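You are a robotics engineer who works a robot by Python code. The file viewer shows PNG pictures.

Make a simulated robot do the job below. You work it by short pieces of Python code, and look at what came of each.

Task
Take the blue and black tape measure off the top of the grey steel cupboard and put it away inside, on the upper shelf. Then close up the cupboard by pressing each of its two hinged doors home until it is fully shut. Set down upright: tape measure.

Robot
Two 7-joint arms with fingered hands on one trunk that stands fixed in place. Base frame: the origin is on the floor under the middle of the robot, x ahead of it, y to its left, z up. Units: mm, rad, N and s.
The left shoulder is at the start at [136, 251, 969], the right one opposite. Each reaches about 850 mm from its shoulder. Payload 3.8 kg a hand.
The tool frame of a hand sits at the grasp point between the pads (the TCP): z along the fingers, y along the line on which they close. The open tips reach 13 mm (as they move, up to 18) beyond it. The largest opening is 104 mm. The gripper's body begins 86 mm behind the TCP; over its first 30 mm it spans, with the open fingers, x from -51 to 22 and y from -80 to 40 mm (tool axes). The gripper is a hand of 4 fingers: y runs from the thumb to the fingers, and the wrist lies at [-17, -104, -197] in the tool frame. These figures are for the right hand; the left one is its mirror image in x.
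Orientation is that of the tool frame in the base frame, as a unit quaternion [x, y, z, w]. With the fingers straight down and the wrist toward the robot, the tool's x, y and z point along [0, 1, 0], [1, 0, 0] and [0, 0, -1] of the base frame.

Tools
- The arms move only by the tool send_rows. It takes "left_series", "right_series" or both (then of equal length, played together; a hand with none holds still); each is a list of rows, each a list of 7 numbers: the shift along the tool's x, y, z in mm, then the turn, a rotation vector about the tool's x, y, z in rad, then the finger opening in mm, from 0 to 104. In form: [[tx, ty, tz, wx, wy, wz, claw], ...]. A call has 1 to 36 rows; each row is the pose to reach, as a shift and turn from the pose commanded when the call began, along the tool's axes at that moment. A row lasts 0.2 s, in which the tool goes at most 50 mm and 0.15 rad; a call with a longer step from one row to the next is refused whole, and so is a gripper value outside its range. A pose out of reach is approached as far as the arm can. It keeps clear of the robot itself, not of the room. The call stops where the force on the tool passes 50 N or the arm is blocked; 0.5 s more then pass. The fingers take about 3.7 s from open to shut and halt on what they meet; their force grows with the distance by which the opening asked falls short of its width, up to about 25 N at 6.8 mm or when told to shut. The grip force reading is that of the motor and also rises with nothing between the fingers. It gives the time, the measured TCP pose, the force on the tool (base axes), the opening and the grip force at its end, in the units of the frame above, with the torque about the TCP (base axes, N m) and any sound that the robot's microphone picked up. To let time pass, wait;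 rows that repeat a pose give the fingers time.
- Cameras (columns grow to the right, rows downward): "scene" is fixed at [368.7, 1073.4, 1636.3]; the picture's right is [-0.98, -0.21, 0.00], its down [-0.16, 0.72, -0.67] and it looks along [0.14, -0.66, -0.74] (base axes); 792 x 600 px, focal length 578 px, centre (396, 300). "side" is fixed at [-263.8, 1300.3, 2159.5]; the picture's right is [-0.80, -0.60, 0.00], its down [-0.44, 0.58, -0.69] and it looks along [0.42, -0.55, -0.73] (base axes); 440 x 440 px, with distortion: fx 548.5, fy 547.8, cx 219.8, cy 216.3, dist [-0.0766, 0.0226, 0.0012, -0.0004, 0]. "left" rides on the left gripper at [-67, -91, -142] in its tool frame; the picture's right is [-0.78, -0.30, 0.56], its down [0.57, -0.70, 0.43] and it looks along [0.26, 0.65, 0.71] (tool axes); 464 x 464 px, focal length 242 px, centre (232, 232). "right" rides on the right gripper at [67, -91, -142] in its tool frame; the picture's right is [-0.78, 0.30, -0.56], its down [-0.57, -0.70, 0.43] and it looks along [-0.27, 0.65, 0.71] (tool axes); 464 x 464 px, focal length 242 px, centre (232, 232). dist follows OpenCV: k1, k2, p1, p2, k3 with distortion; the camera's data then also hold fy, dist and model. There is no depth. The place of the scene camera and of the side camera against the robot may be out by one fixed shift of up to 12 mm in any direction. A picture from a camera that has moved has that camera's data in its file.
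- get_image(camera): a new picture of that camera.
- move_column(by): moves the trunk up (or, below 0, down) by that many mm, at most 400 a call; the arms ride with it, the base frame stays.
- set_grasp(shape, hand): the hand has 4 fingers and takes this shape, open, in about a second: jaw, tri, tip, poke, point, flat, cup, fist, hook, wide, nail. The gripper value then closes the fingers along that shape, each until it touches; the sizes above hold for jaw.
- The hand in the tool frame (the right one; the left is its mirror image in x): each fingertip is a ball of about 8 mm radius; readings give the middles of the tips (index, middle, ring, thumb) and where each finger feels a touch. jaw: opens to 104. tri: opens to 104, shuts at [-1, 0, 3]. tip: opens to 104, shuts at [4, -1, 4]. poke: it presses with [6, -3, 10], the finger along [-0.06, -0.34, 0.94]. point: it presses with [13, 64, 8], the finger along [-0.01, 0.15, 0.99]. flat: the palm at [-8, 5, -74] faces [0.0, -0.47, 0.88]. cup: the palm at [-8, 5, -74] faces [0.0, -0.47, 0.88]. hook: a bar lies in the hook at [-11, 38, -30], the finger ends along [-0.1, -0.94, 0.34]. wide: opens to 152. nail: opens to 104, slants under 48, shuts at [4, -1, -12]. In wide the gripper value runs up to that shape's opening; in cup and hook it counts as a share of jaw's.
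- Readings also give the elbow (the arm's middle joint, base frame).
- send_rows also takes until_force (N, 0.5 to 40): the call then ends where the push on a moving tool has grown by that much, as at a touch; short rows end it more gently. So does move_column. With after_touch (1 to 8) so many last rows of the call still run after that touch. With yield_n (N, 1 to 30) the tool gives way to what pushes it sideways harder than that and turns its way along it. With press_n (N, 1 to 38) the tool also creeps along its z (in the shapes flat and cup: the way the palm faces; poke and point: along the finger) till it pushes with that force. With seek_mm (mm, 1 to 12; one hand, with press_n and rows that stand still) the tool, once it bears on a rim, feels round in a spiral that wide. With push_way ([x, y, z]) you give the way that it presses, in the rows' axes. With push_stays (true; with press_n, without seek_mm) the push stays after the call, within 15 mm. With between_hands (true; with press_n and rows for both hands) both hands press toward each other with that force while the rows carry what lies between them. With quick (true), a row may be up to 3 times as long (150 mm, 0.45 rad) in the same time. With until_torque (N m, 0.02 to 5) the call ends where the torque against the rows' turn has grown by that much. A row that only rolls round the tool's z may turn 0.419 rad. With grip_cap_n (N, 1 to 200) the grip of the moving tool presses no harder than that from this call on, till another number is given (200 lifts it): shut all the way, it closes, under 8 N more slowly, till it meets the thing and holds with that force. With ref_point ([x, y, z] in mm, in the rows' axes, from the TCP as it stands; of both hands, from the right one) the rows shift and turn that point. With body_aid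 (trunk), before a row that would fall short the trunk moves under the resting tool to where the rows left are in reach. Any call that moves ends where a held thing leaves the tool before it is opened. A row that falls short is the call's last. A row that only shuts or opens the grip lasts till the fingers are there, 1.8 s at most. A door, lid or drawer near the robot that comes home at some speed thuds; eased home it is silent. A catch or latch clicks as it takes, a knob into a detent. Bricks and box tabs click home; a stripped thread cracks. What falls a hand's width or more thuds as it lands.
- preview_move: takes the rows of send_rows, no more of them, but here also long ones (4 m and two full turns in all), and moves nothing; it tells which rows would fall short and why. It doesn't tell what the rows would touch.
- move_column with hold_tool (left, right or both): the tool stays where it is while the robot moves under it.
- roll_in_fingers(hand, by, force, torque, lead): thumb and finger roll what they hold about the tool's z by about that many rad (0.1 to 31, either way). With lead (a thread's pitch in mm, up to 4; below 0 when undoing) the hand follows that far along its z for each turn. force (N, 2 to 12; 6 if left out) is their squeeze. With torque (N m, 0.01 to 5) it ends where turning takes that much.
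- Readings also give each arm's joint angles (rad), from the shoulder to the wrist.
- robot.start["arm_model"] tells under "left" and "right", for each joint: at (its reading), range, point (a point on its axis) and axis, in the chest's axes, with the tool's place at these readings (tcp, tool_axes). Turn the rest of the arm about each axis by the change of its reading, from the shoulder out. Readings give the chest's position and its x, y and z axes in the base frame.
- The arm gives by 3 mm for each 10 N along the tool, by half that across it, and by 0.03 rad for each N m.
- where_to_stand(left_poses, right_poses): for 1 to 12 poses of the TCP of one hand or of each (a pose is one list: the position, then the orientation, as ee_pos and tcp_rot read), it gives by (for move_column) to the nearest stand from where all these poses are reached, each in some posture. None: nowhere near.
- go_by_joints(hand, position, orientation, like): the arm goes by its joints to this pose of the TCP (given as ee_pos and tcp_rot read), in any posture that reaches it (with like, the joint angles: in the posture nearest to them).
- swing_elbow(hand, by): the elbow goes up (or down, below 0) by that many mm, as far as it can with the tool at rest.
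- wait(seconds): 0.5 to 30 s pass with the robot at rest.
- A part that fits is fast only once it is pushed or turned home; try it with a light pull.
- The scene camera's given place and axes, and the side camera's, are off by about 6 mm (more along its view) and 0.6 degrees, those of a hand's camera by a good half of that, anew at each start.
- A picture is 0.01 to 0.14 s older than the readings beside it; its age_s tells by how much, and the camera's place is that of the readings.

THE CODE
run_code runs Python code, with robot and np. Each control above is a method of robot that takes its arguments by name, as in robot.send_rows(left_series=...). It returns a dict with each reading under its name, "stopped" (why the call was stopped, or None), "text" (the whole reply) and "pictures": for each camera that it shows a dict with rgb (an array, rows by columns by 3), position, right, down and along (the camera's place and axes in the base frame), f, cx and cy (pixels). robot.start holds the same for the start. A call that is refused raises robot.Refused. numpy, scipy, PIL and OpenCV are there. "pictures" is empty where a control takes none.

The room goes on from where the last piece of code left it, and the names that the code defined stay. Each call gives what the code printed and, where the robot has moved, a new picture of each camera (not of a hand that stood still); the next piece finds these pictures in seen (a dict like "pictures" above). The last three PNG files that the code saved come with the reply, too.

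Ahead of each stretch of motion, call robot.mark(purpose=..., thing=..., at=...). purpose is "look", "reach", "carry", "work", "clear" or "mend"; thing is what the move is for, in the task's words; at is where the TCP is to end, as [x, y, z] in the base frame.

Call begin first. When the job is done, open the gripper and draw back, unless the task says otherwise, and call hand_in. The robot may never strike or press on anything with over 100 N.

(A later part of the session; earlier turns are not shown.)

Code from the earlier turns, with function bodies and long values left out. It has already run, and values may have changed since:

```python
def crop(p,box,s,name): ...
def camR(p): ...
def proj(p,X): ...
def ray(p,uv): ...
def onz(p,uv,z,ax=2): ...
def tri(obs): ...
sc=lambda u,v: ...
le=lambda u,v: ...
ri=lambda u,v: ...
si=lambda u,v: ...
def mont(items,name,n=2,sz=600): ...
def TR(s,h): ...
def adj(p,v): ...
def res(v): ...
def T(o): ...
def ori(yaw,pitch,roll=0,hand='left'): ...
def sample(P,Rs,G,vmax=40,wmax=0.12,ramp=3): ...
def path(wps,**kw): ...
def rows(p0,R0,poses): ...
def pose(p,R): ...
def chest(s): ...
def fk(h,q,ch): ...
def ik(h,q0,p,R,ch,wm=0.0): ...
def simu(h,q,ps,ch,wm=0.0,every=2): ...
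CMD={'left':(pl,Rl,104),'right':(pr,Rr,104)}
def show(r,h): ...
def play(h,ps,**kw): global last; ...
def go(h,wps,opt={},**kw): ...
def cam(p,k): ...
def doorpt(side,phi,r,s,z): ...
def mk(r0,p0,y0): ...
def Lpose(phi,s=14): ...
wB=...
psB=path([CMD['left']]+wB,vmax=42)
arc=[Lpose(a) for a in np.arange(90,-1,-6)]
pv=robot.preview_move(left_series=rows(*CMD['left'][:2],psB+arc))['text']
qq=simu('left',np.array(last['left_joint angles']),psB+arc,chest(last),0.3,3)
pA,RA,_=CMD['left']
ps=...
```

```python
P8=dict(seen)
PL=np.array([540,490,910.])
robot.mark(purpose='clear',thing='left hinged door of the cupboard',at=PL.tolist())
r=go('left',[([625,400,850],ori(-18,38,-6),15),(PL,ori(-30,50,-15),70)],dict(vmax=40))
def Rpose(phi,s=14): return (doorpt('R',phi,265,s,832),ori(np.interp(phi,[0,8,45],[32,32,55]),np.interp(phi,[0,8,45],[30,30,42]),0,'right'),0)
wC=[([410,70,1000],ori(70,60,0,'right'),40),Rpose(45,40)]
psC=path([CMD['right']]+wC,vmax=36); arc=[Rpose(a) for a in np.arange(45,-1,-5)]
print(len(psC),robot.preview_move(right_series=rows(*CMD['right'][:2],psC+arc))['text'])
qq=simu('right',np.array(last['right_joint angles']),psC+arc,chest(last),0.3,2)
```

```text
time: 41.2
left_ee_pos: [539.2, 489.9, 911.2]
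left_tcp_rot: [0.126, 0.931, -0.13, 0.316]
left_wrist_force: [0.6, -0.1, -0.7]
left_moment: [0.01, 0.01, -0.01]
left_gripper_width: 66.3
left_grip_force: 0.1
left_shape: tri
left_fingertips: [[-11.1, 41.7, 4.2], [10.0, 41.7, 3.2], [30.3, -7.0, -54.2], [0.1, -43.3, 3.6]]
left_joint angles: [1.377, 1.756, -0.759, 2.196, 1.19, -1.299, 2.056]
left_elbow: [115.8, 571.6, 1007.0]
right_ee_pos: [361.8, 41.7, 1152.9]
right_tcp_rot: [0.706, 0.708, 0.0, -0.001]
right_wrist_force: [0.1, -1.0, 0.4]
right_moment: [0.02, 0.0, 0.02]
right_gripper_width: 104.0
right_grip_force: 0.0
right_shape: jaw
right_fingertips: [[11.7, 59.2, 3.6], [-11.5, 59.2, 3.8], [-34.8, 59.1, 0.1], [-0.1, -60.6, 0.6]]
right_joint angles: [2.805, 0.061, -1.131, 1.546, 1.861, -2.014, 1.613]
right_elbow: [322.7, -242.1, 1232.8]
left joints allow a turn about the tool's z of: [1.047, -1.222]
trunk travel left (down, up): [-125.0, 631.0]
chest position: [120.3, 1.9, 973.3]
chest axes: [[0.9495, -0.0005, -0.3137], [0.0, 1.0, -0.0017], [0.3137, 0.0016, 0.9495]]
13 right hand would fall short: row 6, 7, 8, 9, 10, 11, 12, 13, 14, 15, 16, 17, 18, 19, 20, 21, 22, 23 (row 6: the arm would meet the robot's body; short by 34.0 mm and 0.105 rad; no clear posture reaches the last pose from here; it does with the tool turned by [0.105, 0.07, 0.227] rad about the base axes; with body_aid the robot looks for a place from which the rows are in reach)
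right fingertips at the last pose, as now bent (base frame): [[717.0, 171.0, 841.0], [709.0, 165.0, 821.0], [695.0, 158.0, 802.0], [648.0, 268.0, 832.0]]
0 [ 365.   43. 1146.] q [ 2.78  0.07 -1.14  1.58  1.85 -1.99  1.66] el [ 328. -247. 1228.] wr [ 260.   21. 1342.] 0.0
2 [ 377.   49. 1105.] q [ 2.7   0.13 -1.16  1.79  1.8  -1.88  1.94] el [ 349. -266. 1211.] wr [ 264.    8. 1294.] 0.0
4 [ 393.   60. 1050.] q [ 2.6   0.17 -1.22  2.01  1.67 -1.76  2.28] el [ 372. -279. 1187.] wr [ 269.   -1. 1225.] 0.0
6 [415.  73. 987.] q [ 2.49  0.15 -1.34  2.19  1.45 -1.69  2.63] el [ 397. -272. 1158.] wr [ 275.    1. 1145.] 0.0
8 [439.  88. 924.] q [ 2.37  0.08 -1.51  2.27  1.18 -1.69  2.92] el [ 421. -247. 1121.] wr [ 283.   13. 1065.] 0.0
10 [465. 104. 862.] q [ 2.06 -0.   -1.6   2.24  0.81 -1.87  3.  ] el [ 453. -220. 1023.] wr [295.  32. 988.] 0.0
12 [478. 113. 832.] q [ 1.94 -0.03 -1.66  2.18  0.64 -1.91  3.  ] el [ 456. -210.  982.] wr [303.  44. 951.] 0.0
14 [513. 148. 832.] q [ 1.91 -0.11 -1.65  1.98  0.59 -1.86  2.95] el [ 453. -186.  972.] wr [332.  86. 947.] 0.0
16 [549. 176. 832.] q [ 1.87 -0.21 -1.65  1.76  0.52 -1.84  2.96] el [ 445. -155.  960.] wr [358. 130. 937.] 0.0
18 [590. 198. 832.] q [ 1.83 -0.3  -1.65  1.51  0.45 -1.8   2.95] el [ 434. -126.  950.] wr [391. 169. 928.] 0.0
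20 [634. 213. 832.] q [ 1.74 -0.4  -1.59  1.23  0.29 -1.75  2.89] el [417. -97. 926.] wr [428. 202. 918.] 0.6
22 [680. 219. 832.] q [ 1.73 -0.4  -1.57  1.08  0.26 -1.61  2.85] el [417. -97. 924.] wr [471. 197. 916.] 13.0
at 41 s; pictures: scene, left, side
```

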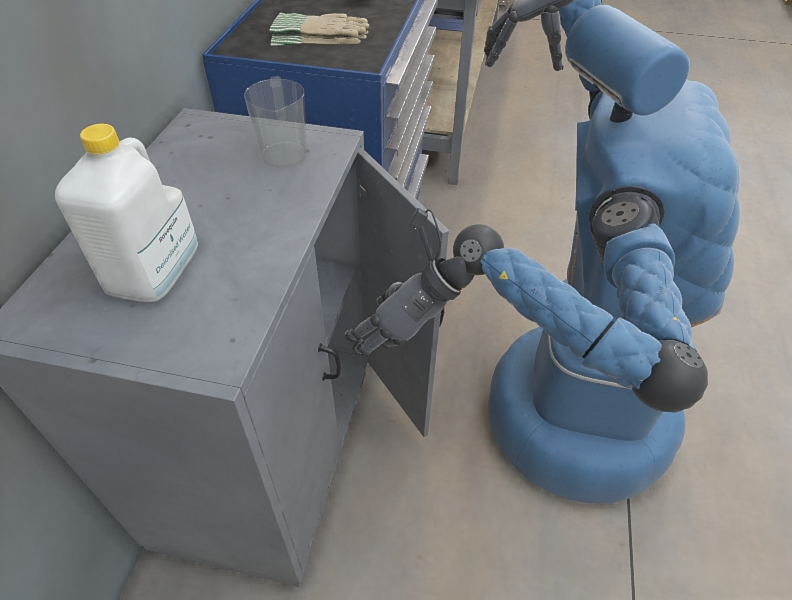

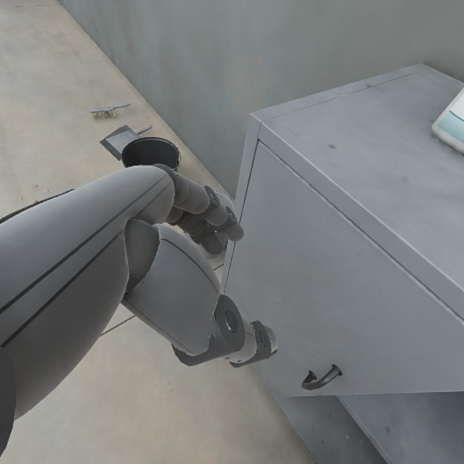

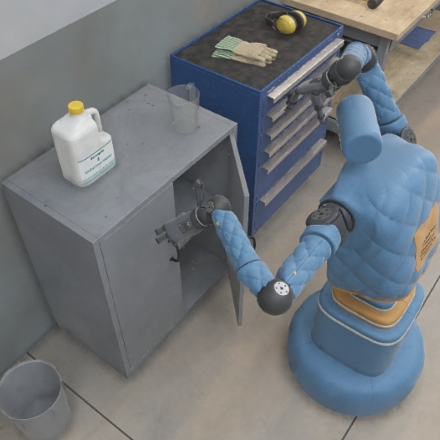

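```python
print('blue corner',T([sc(763,148),si(1042,128)]),'handle',T([sc(797,168),si(1093,168)]))
def mkR(r,y45,p45,y0,p0,mid):
    def Rpose(phi,s=14): return (doorpt('R',phi,r,s,835),ori(np.interp(phi,[0,8,45],[y0,y0,y45]),np.interp(phi,[0,8,45],[p0,p0,p45]),0,'right'),0)
    wC=[(mid,ori((y45+90)/2-3,(p45+90)/2-4,0,'right'),45),Rpose(45,38)]
    return Rpose,path([CMD['right']]+wC,vmax=34)
for a in ((200,60,48,36,30,[470,50,1020]),(180,60,48,34,30,[480,45,1020]),(215,65,55,42,30,[465,55,1020])):
    Rpose,psC=mkR(*a); arc=[Rpose(x) for x in np.arange(45,-1,-5)]+[Rpose(0,5)]
    print(a,len(psC),robot.preview_move(right_series=rows(*CMD['right'][:2],psC+arc))['text'])
    qq=simu('right',np.array(last['right_joint angles']),psC+arc,chest(last),0.3,3)
```

```text
blue corner (array([ 683.449, -203.277,  975.025]), [[0.1, 0.2], [-0.0, -0.1]]) handle (array([ 646.567, -238.317,  931.8  ]), [[1.1, 2.2], [-0.4, -1.5]])
(200, 60, 48, 36, 30, [470, 50, 1020]) 13 every row is in reach
right fingertips at the last pose, as now bent (base frame): [[729.0, 109.0, 845.0], [721.0, 102.0, 824.0], [708.0, 94.0, 805.0], [653.0, 201.0, 835.0]]
0 [ 371.   42. 1147.] q [ 2.77  0.08 -1.15  1.57  1.84 -1.99  1.64] el [ 330. -248. 1227.] wr [ 266.   20. 1342.] 0.0
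3 [ 432.   45. 1081.] q [ 2.59  0.19 -1.23  1.82  1.66 -1.81  1.97] el [ 374. -283. 1185.] wr [ 315.   -2. 1266.] 0.0
6 [481.  52. 995.] q [ 2.39  0.25 -1.35  2.06  1.38 -1.67  2.33] el [ 412. -303. 1129.] wr [ 347.  -13. 1160.] 0.0
9 [514.  61. 900.] q [ 2.18  0.24 -1.54  2.18  1.   -1.64  2.64] el [ 442. -299. 1062.] wr [ 362.  -11. 1047.] 0.0
12 [526.  69. 835.] q [ 2.01  0.2  -1.67  2.2   0.72 -1.66  2.78] el [ 455. -286. 1007.] wr [363.  -4. 970.] 0.0
15 [568. 110. 835.] q [ 1.94  0.07 -1.65  1.97  0.62 -1.68  2.81] el [ 459. -243.  984.] wr [392.  47. 957.] 0.0
18 [612. 137. 835.] q [ 1.87 -0.06 -1.65  1.73  0.47 -1.72  2.9 ] el [ 455. -200.  959.] wr [418.  95. 936.] 0.0
21 [663. 152. 835.] q [ 1.8  -0.17 -1.64  1.46  0.35 -1.69  2.93] el [ 447. -167.  941.] wr [457. 131. 919.] 0.0
23 [689. 154. 835.] q [ 1.78 -0.18 -1.62  1.36  0.32 -1.61  2.87] el [ 445. -163.  936.] wr [483. 133. 919.] 0.0
(180, 60, 48, 34, 30, [480, 45, 1020]) 14 every row is in reach
right fingertips at the last pose, as now bent (base frame): [[728.0, 88.0, 845.0], [719.0, 81.0, 824.0], [706.0, 73.0, 805.0], [655.0, 182.0, 835.0]]
0 [ 371.   41. 1148.] q [ 2.77  0.08 -1.15  1.57  1.84 -1.99  1.64] el [ 330. -248. 1227.] wr [ 266.   21. 1343.] 0.0
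3 [ 431.   43. 1090.] q [ 2.6   0.18 -1.22  1.79  1.68 -1.83  1.92] el [ 371. -282. 1188.] wr [ 316.   -2. 1276.] 0.0
6 [ 484.   45. 1013.] q [ 2.41  0.27 -1.33  2.01  1.42 -1.69  2.23] el [ 407. -307. 1135.] wr [ 352.  -17. 1182.] 0.0
9 [519.  49. 926.] q [ 2.21  0.29 -1.48  2.15  1.08 -1.63  2.51] el [ 435. -314. 1073.] wr [ 372.  -22. 1078.] 0.0
12 [538.  54. 845.] q [ 2.01  0.27 -1.63  2.2   0.74 -1.63  2.71] el [ 452. -307. 1007.] wr [378. -19. 982.] 0.0
15 [568.  83. 835.] q [ 1.94  0.17 -1.63  2.05  0.64 -1.65  2.73] el [ 458. -277.  983.] wr [398.  16. 964.] 0.0
18 [605. 111. 835.] q [ 1.86  0.03 -1.62  1.84  0.49 -1.73  2.84] el [ 458. -230.  958.] wr [416.  65. 944.] 0.0
21 [649. 129. 835.] q [ 1.79 -0.1  -1.62  1.59  0.34 -1.76  2.92] el [ 451. -187.  936.] wr [444. 111. 922.] 0.0
24 [689. 134. 835.] q [ 1.76 -0.14 -1.59  1.41  0.29 -1.66  2.87] el [ 448. -176.  928.] wr [482. 121. 919.] 0.0
(215, 65, 55, 42, 30, [465, 55, 1020]) 13 every row is in reach
right fingertips at the last pose, as now bent (base frame): [[734.0, 129.0, 845.0], [726.0, 121.0, 824.0], [714.0, 111.0, 805.0], [648.0, 212.0, 835.0]]
0 [ 371.   42. 1147.] q [ 2.77  0.07 -1.15  1.57  1.84 -1.99  1.64] el [ 330. -247. 1227.] wr [ 266.   21. 1342.] 0.0
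3 [ 430.   48. 1081.] q [ 2.6   0.17 -1.23  1.8   1.67 -1.82  1.93] el [ 373. -277. 1186.] wr [ 315.    5. 1267.] 0.0
6 [476.  58. 994.] q [ 2.4   0.22 -1.35  2.01  1.42 -1.68  2.25] el [ 411. -293. 1133.] wr [ 348.   -2. 1166.] 0.0
9 [505.  70. 900.] q [ 2.2   0.21 -1.52  2.13  1.09 -1.62  2.52] el [ 440. -287. 1070.] wr [ 365.    2. 1059.] 0.0
12 [515.  79. 835.] q [ 2.05  0.17 -1.64  2.15  0.85 -1.63  2.64] el [ 454. -276. 1020.] wr [367.   9. 986.] 0.0
15 [559. 122. 835.] q [ 1.97  0.05 -1.64  1.94  0.71 -1.62  2.7 ] el [ 458. -238.  995.] wr [396.  54. 970.] 0.0
18 [607. 151. 835.] q [ 1.88 -0.06 -1.65  1.73  0.51 -1.64  2.82] el [ 456. -202.  966.] wr [421.  94. 943.] 0.0
21 [661. 167. 835.] q [ 1.81 -0.15 -1.65  1.48  0.34 -1.59  2.89] el [ 449. -173.  942.] wr [459. 125. 919.] 0.0
23 [689. 169. 835.] q [ 1.79 -0.16 -1.62  1.37  0.32 -1.51  2.83] el [ 447. -169.  936.] wr [486. 127. 919.] 0.0
at 41 s; pictures: scene, side
```

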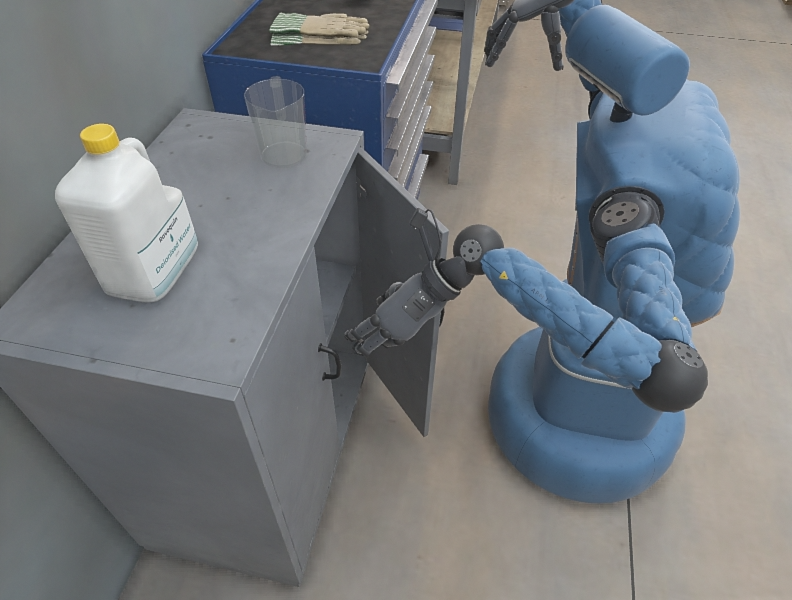

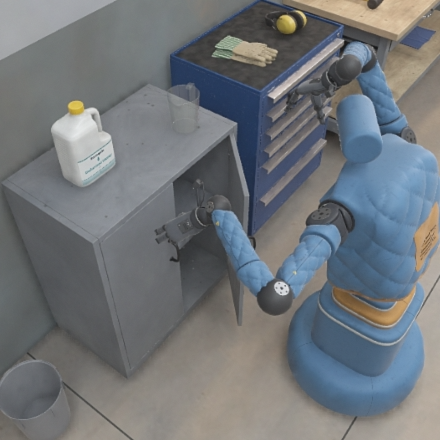

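```python
Rpose,psC=mkR(200,60,48,34,30,[470,50,1020])
psC=[(p,R,max(0,104-20*(i+1))) for i,(p,R,g) in enumerate(psC)]
arc=[Rpose(x) for x in np.arange(45,-1,-5)]+[Rpose(0,5)]
pv=robot.preview_move(right_series=rows(*CMD['right'][:2],psC+arc))['text']; print(pv)
if pv.startswith('every row'):
    robot.mark(purpose='reach',thing='right hinged door of the cupboard',at=psC[-1][0].tolist())
    r=play('right',psC)
```

```text
every row is in reach
right fingertips at the last pose, as now bent (base frame): [[728.0, 108.0, 845.0], [720.0, 101.0, 824.0], [706.0, 93.0, 805.0], [655.0, 202.0, 835.0]]
time: 45.0
left_ee_pos: [539.4, 489.7, 910.8]
left_tcp_rot: [0.126, 0.931, -0.13, 0.316]
left_wrist_force: [0.0, -0.1, 0.1]
left_moment: [0.01, -0.02, -0.01]
left_gripper_width: 67.9
left_grip_force: 0.1
left_shape: tri
left_fingertips: [[-11.1, 41.7, 4.2], [11.3, 42.7, 4.6], [30.3, -7.0, -54.2], [-0.4, -43.2, 3.2]]
left_joint angles: [1.415, 1.751, -0.791, 2.197, 1.187, -1.309, 2.054]
left_elbow: [113.3, 570.6, 1002.7]
right_ee_pos: [524.0, 67.1, 835.8]
right_tcp_rot: [0.809, 0.468, 0.308, -0.177]
right_wrist_force: [-0.4, 0.0, 0.1]
right_moment: [-0.01, 0.03, 0.02]
right_gripper_width: 0.2
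right_grip_force: 2.7
right_shape: jaw
right_fingertips: [[6.4, 4.9, 3.9], [-11.5, 2.8, 3.8], [-29.8, 4.0, 0.8], [0.2, -7.1, 1.8]]
right_joint angles: [2.11, 0.19, -1.728, 2.217, 0.777, -1.616, 2.857]
right_elbow: [453.0, -283.8, 1035.3]
right joints allow a turn about the tool's z of: [0.524, -6.283]
trunk travel left (down, up): [-125.0, 631.0]
chest position: [121.0, 1.8, 972.7]
chest axes: [[0.9492, -0.0005, -0.3147], [0.0, 1.0, -0.0015], [0.3147, 0.0015, 0.9492]]
at 45 s; pictures: scene, right, side
```

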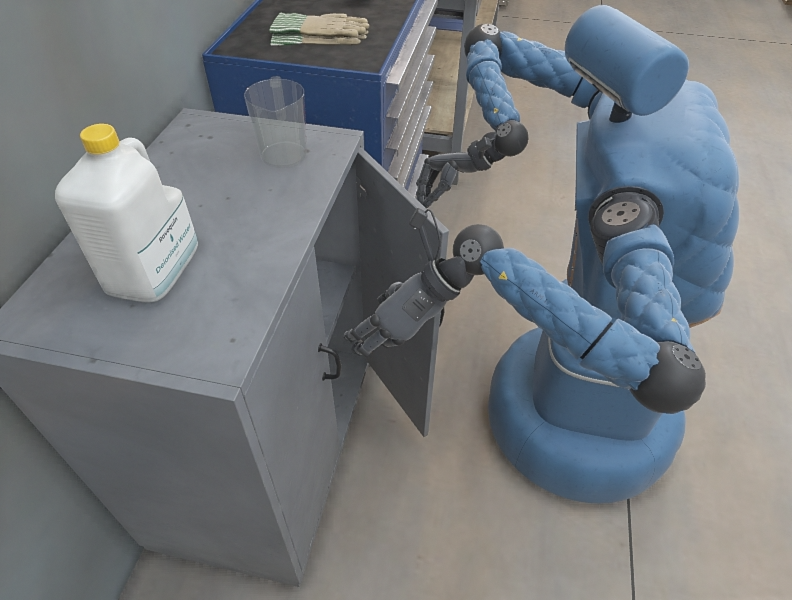

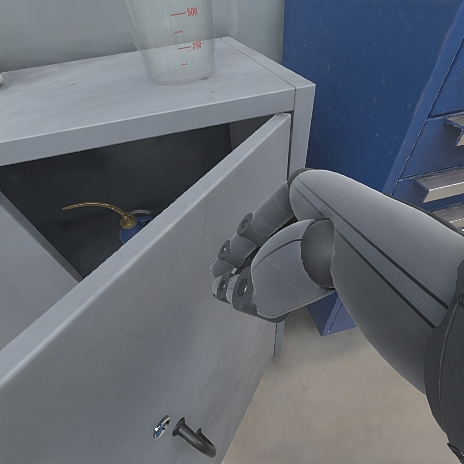

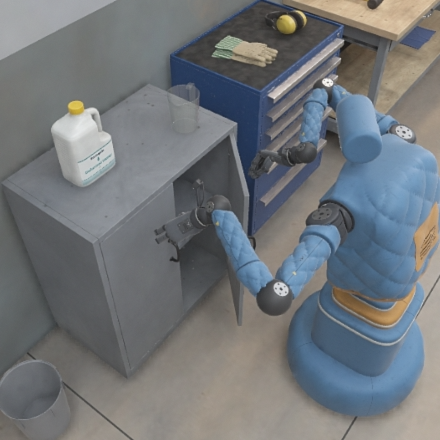

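```python
robot.mark(purpose='work',thing='right hinged door of the cupboard',at=Rpose(0)[0].tolist())
ps=path([CMD['right']]+[Rpose(a) for a in (44,37,30,23,16,9,4.5)],vmax=10,ramp=3); print(len(ps))
r=play('right',ps)
if not r['stopped'] and np.linalg.norm(r['right_wrist_force'])<5:
    pA,RA,_=CMD['right']
    ps=[(np.array([x,154,835.]),RA,0) for x in (668,671.5,674.5,677,679,680.5,682,683.5,685,686.5,688,689.5,691)]
    r=play('right',ps,until_force=9)
```

```text
19
time: 49.2
left_ee_pos: [539.5, 489.7, 910.8]
left_tcp_rot: [0.126, 0.931, -0.13, 0.316]
left_wrist_force: [-0.4, -0.1, 0.4]
left_moment: [-0.01, 0.02, 0.01]
left_gripper_width: 67.9
left_grip_force: 0.0
left_shape: tri
left_fingertips: [[-11.1, 41.7, 4.2], [11.3, 42.7, 4.6], [30.3, -7.0, -54.2], [-0.4, -43.2, 3.2]]
left_joint angles: [1.415, 1.751, -0.789, 2.199, 1.187, -1.311, 2.056]
left_elbow: [113.3, 570.6, 1002.7]
right_ee_pos: [662.8, 150.6, 835.1]
right_tcp_rot: [0.828, 0.254, 0.478, -0.143]
right_wrist_force: [0.4, -0.3, -0.4]
right_moment: [0.04, 0.04, -0.03]
right_gripper_width: 0.2
right_grip_force: 3.1
right_shape: jaw
right_fingertips: [[6.4, 4.9, 3.9], [-11.5, 2.8, 3.8], [-29.8, 4.0, 0.8], [0.2, -7.1, 1.8]]
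right_joint angles: [1.709, -0.182, -1.538, 1.459, 0.222, -1.759, 2.838]
right_elbow: [442.0, -162.6, 914.1]
right joints allow a turn about the tool's z of: [0.873, -3.491]
trunk travel left (down, up): [-125.0, 631.0]
chest position: [121.8, 1.4, 972.8]
chest axes: [[0.9491, -0.0006, -0.3148], [0.0, 1.0, -0.002], [0.3148, 0.0019, 0.9491]]
heard: click
time: 51.9
left_ee_pos: [539.4, 489.6, 910.7]
left_tcp_rot: [0.126, 0.931, -0.13, 0.316]
left_wrist_force: [-0.2, 0.2, 0.3]
left_moment: [0.02, -0.01, 0.0]
left_gripper_width: 67.9
left_grip_force: 0.1
left_shape: tri
left_fingertips: [[-11.1, 41.7, 4.2], [11.3, 42.7, 4.6], [30.3, -7.0, -54.2], [-0.4, -43.2, 3.2]]
left_joint angles: [1.415, 1.749, -0.789, 2.197, 1.187, -1.311, 2.054]
left_elbow: [114.3, 571.5, 1000.8]
right_ee_pos: [680.6, 152.5, 834.9]
right_tcp_rot: [0.828, 0.255, 0.478, -0.145]
right_wrist_force: [-4.3, -0.8, 0.2]
right_moment: [0.03, -0.04, -0.03]
right_gripper_width: 0.2
right_grip_force: 3.3
right_shape: jaw
right_fingertips: [[7.2, 2.2, 3.5], [-10.2, 3.1, 3.3], [-29.8, 4.0, 0.8], [-1.4, -8.3, 3.6]]
right_touch: [[7.7, 1.0, 8.6], -, -, -]
right_joint angles: [1.705, -0.19, -1.525, 1.391, 0.211, -1.703, 2.813]
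right_elbow: [443.6, -161.7, 914.7]
right joints allow a turn about the tool's z of: [0.873, -3.316]
trunk travel left (down, up): [-124.0, 632.0]
chest position: [120.3, 1.8, 973.0]
chest axes: [[0.9493, -0.0006, -0.3143], [0.0, 1.0, -0.0019], [0.3143, 0.0018, 0.9493]]
stopped in row 11 (right hand): the force on the tool changed by as much as was asked; the commanded pose now lies on the row's line, as far along as the tool got
at 52 s; pictures: scene, right, side
```

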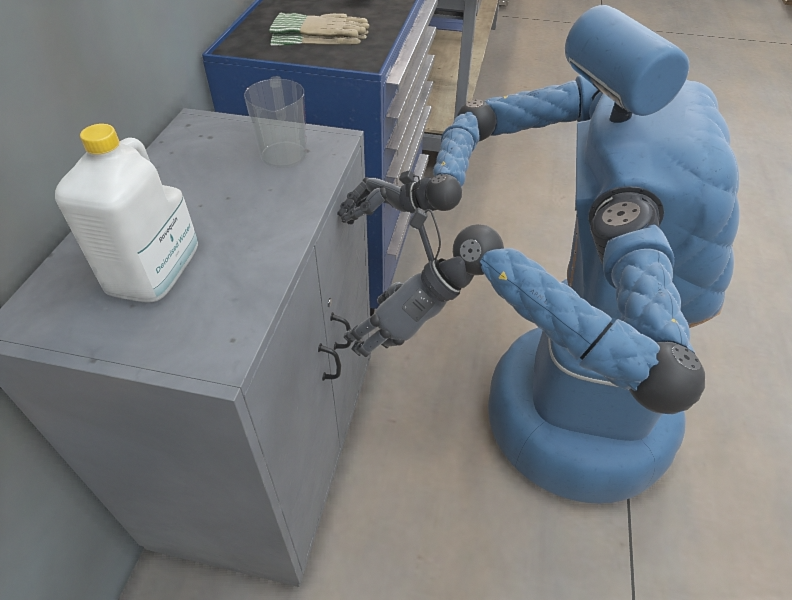

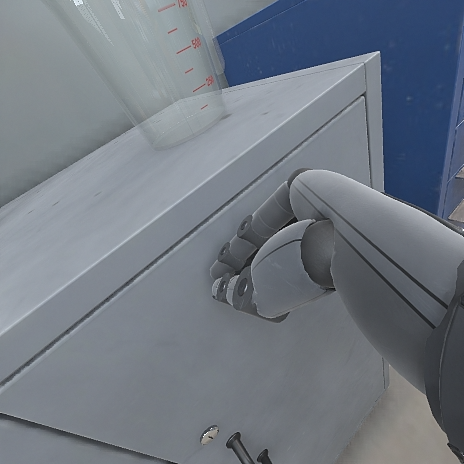

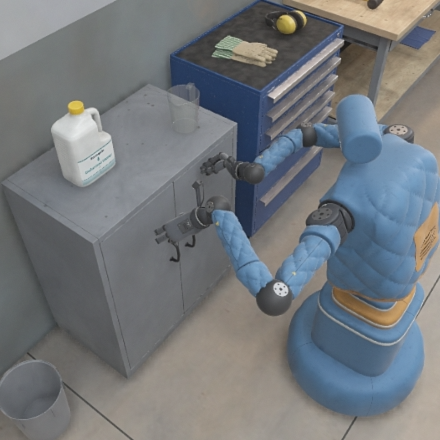

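```python
PR=np.array([555,45,900.])
ps=path([CMD['right'],([635,120,853],ori(38,36,0,'right'),12),(PR,ori(48,48,0,'right'),80)],vmax=26)
pv=robot.preview_move(right_series=rows(*CMD['right'][:2],ps))['text']; print(pv)
if pv.startswith('every row'):
    robot.mark(purpose='clear',thing='right hinged door of the cupboard',at=PR.tolist())
    r=play('right',ps)
    a=robot.get_image(camera='scene')['pictures']['scene']; b=robot.get_image(camera='left')['pictures']['left']
    crop(a,(0,60,460,600),2,'a.png'); crop(b,(0,0,464,464),2,'b.png')
```

```text
every row is in reach
right fingertips at the last pose, as now bent (base frame): [[561.0, 49.0, 903.0], [553.0, 38.0, 891.0], [544.0, 26.0, 880.0], [550.0, 51.0, 898.0]]
time: 54.2
left_ee_pos: [539.5, 489.6, 910.7]
left_tcp_rot: [0.126, 0.931, -0.13, 0.316]
left_wrist_force: [-0.2, 0.3, -0.1]
left_moment: [-0.02, 0.02, -0.01]
left_gripper_width: 67.9
left_grip_force: 0.1
left_shape: tri
left_fingertips: [[-11.1, 41.7, 4.2], [11.3, 42.7, 4.6], [30.3, -7.0, -54.2], [-0.4, -43.2, 3.2]]
left_joint angles: [1.415, 1.751, -0.791, 2.197, 1.187, -1.309, 2.054]
left_elbow: [113.7, 572.0, 1003.2]
right_ee_pos: [554.5, 44.0, 899.9]
right_tcp_rot: [0.854, 0.378, 0.326, -0.147]
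right_wrist_force: [0.1, 0.2, 0.5]
right_moment: [0.03, -0.02, 0.0]
right_gripper_width: 68.7
right_grip_force: 0.0
right_shape: jaw
right_fingertips: [[11.1, 43.7, 3.8], [-11.4, 43.3, 3.9], [-33.0, 41.9, 1.2], [0.5, -43.8, 2.9]]
right_joint angles: [1.934, 0.176, -1.377, 2.107, 0.771, -1.965, 2.667]
right_elbow: [456.6, -278.6, 989.2]
right joints allow a turn about the tool's z of: [0.349, -6.283]
trunk travel left (down, up): [-124.0, 632.0]
chest position: [120.7, 1.3, 973.0]
chest axes: [[0.9492, -0.0004, -0.3146], [0.0, 1.0, -0.0015], [0.3146, 0.0014, 0.9492]]
at 54 s; pictures: scene, right, side, a.png, b.png
```

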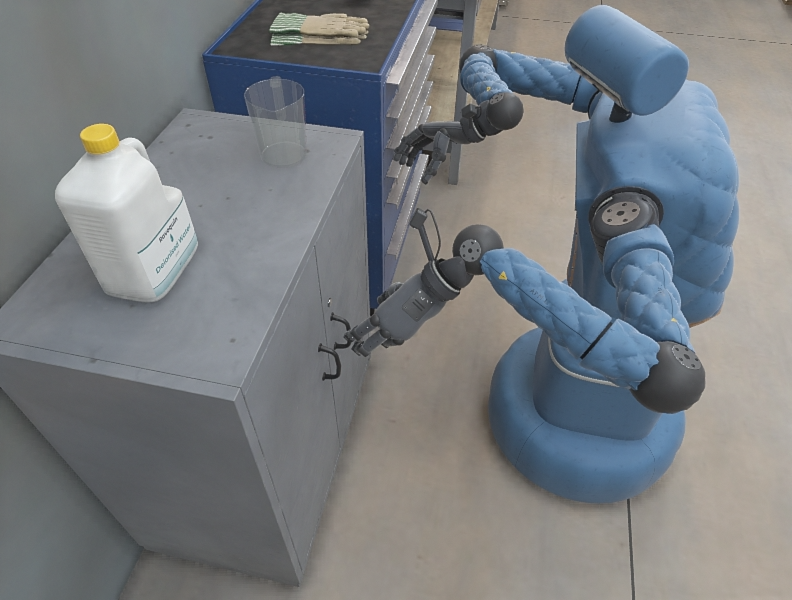

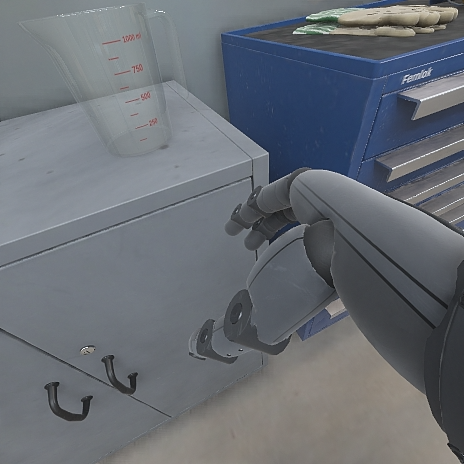

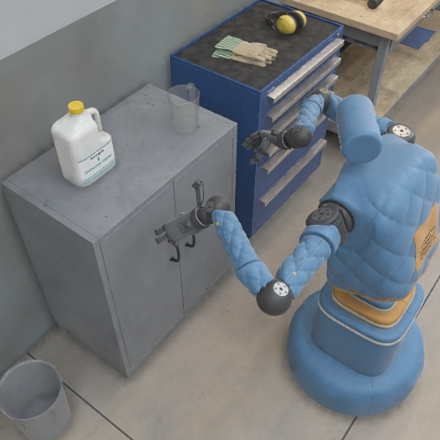

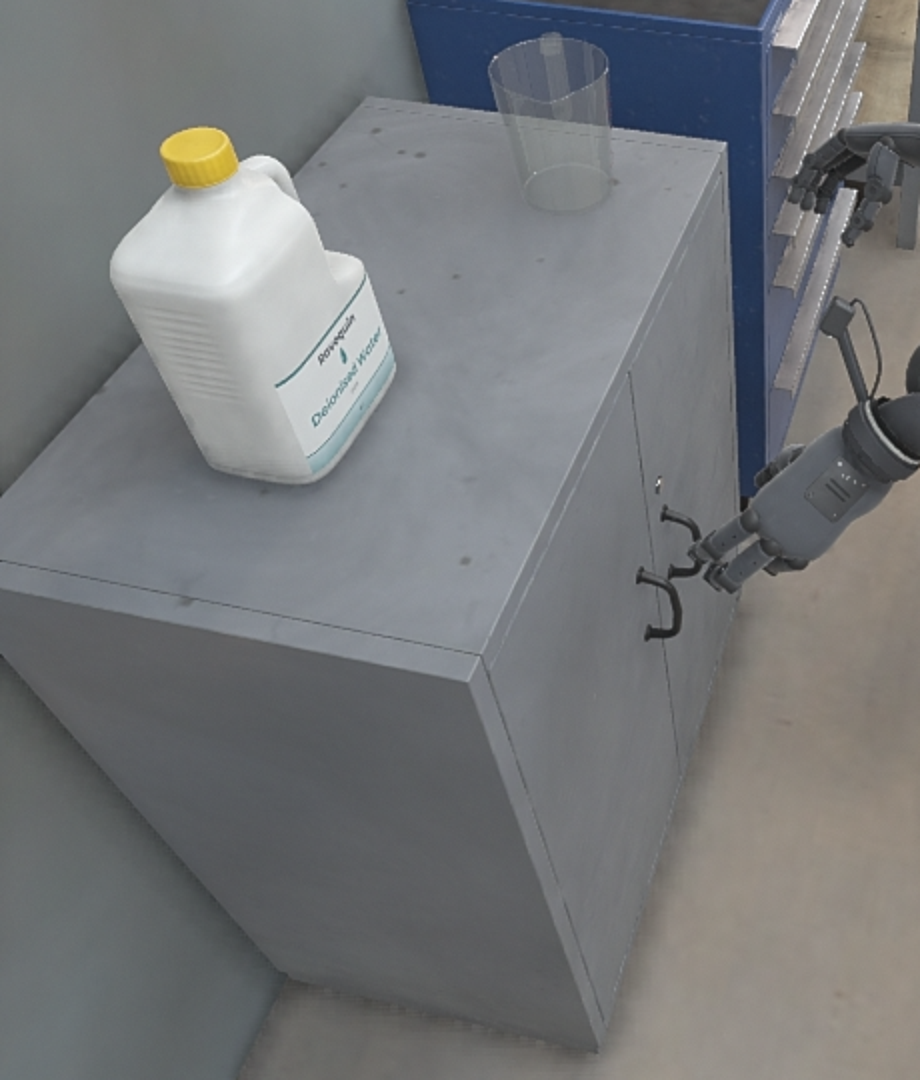

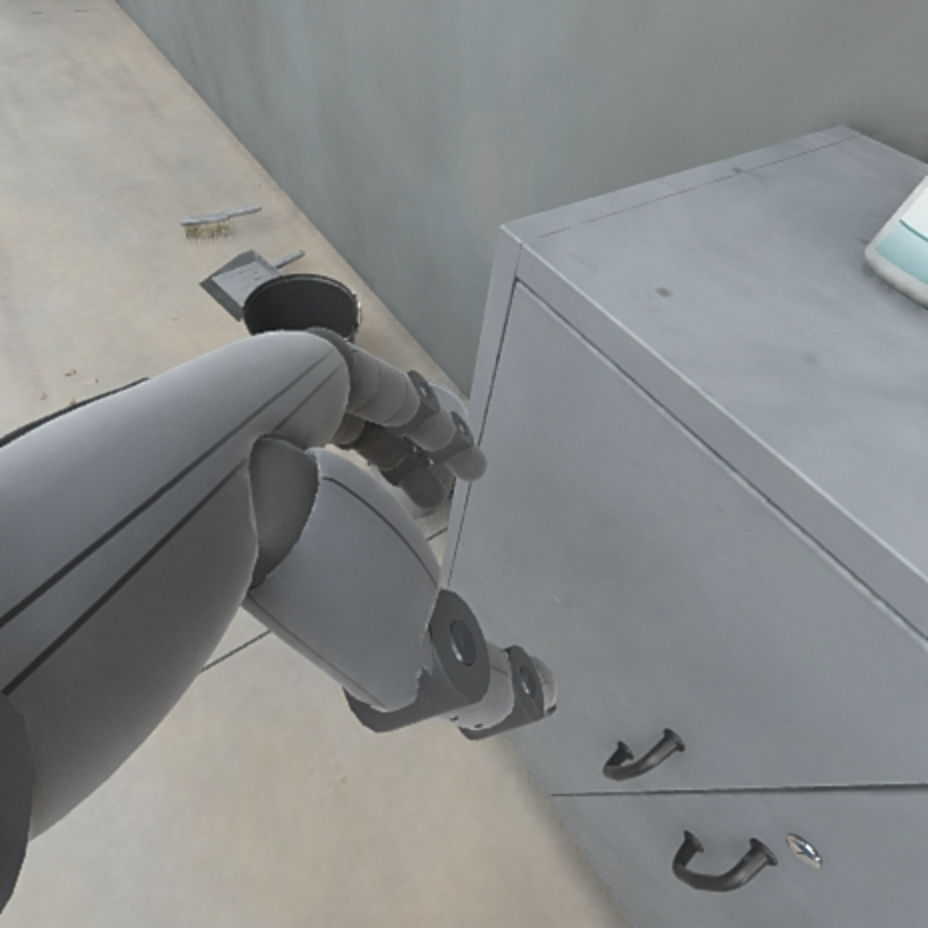

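Request:
hand_in()

```text
Handed in.
```

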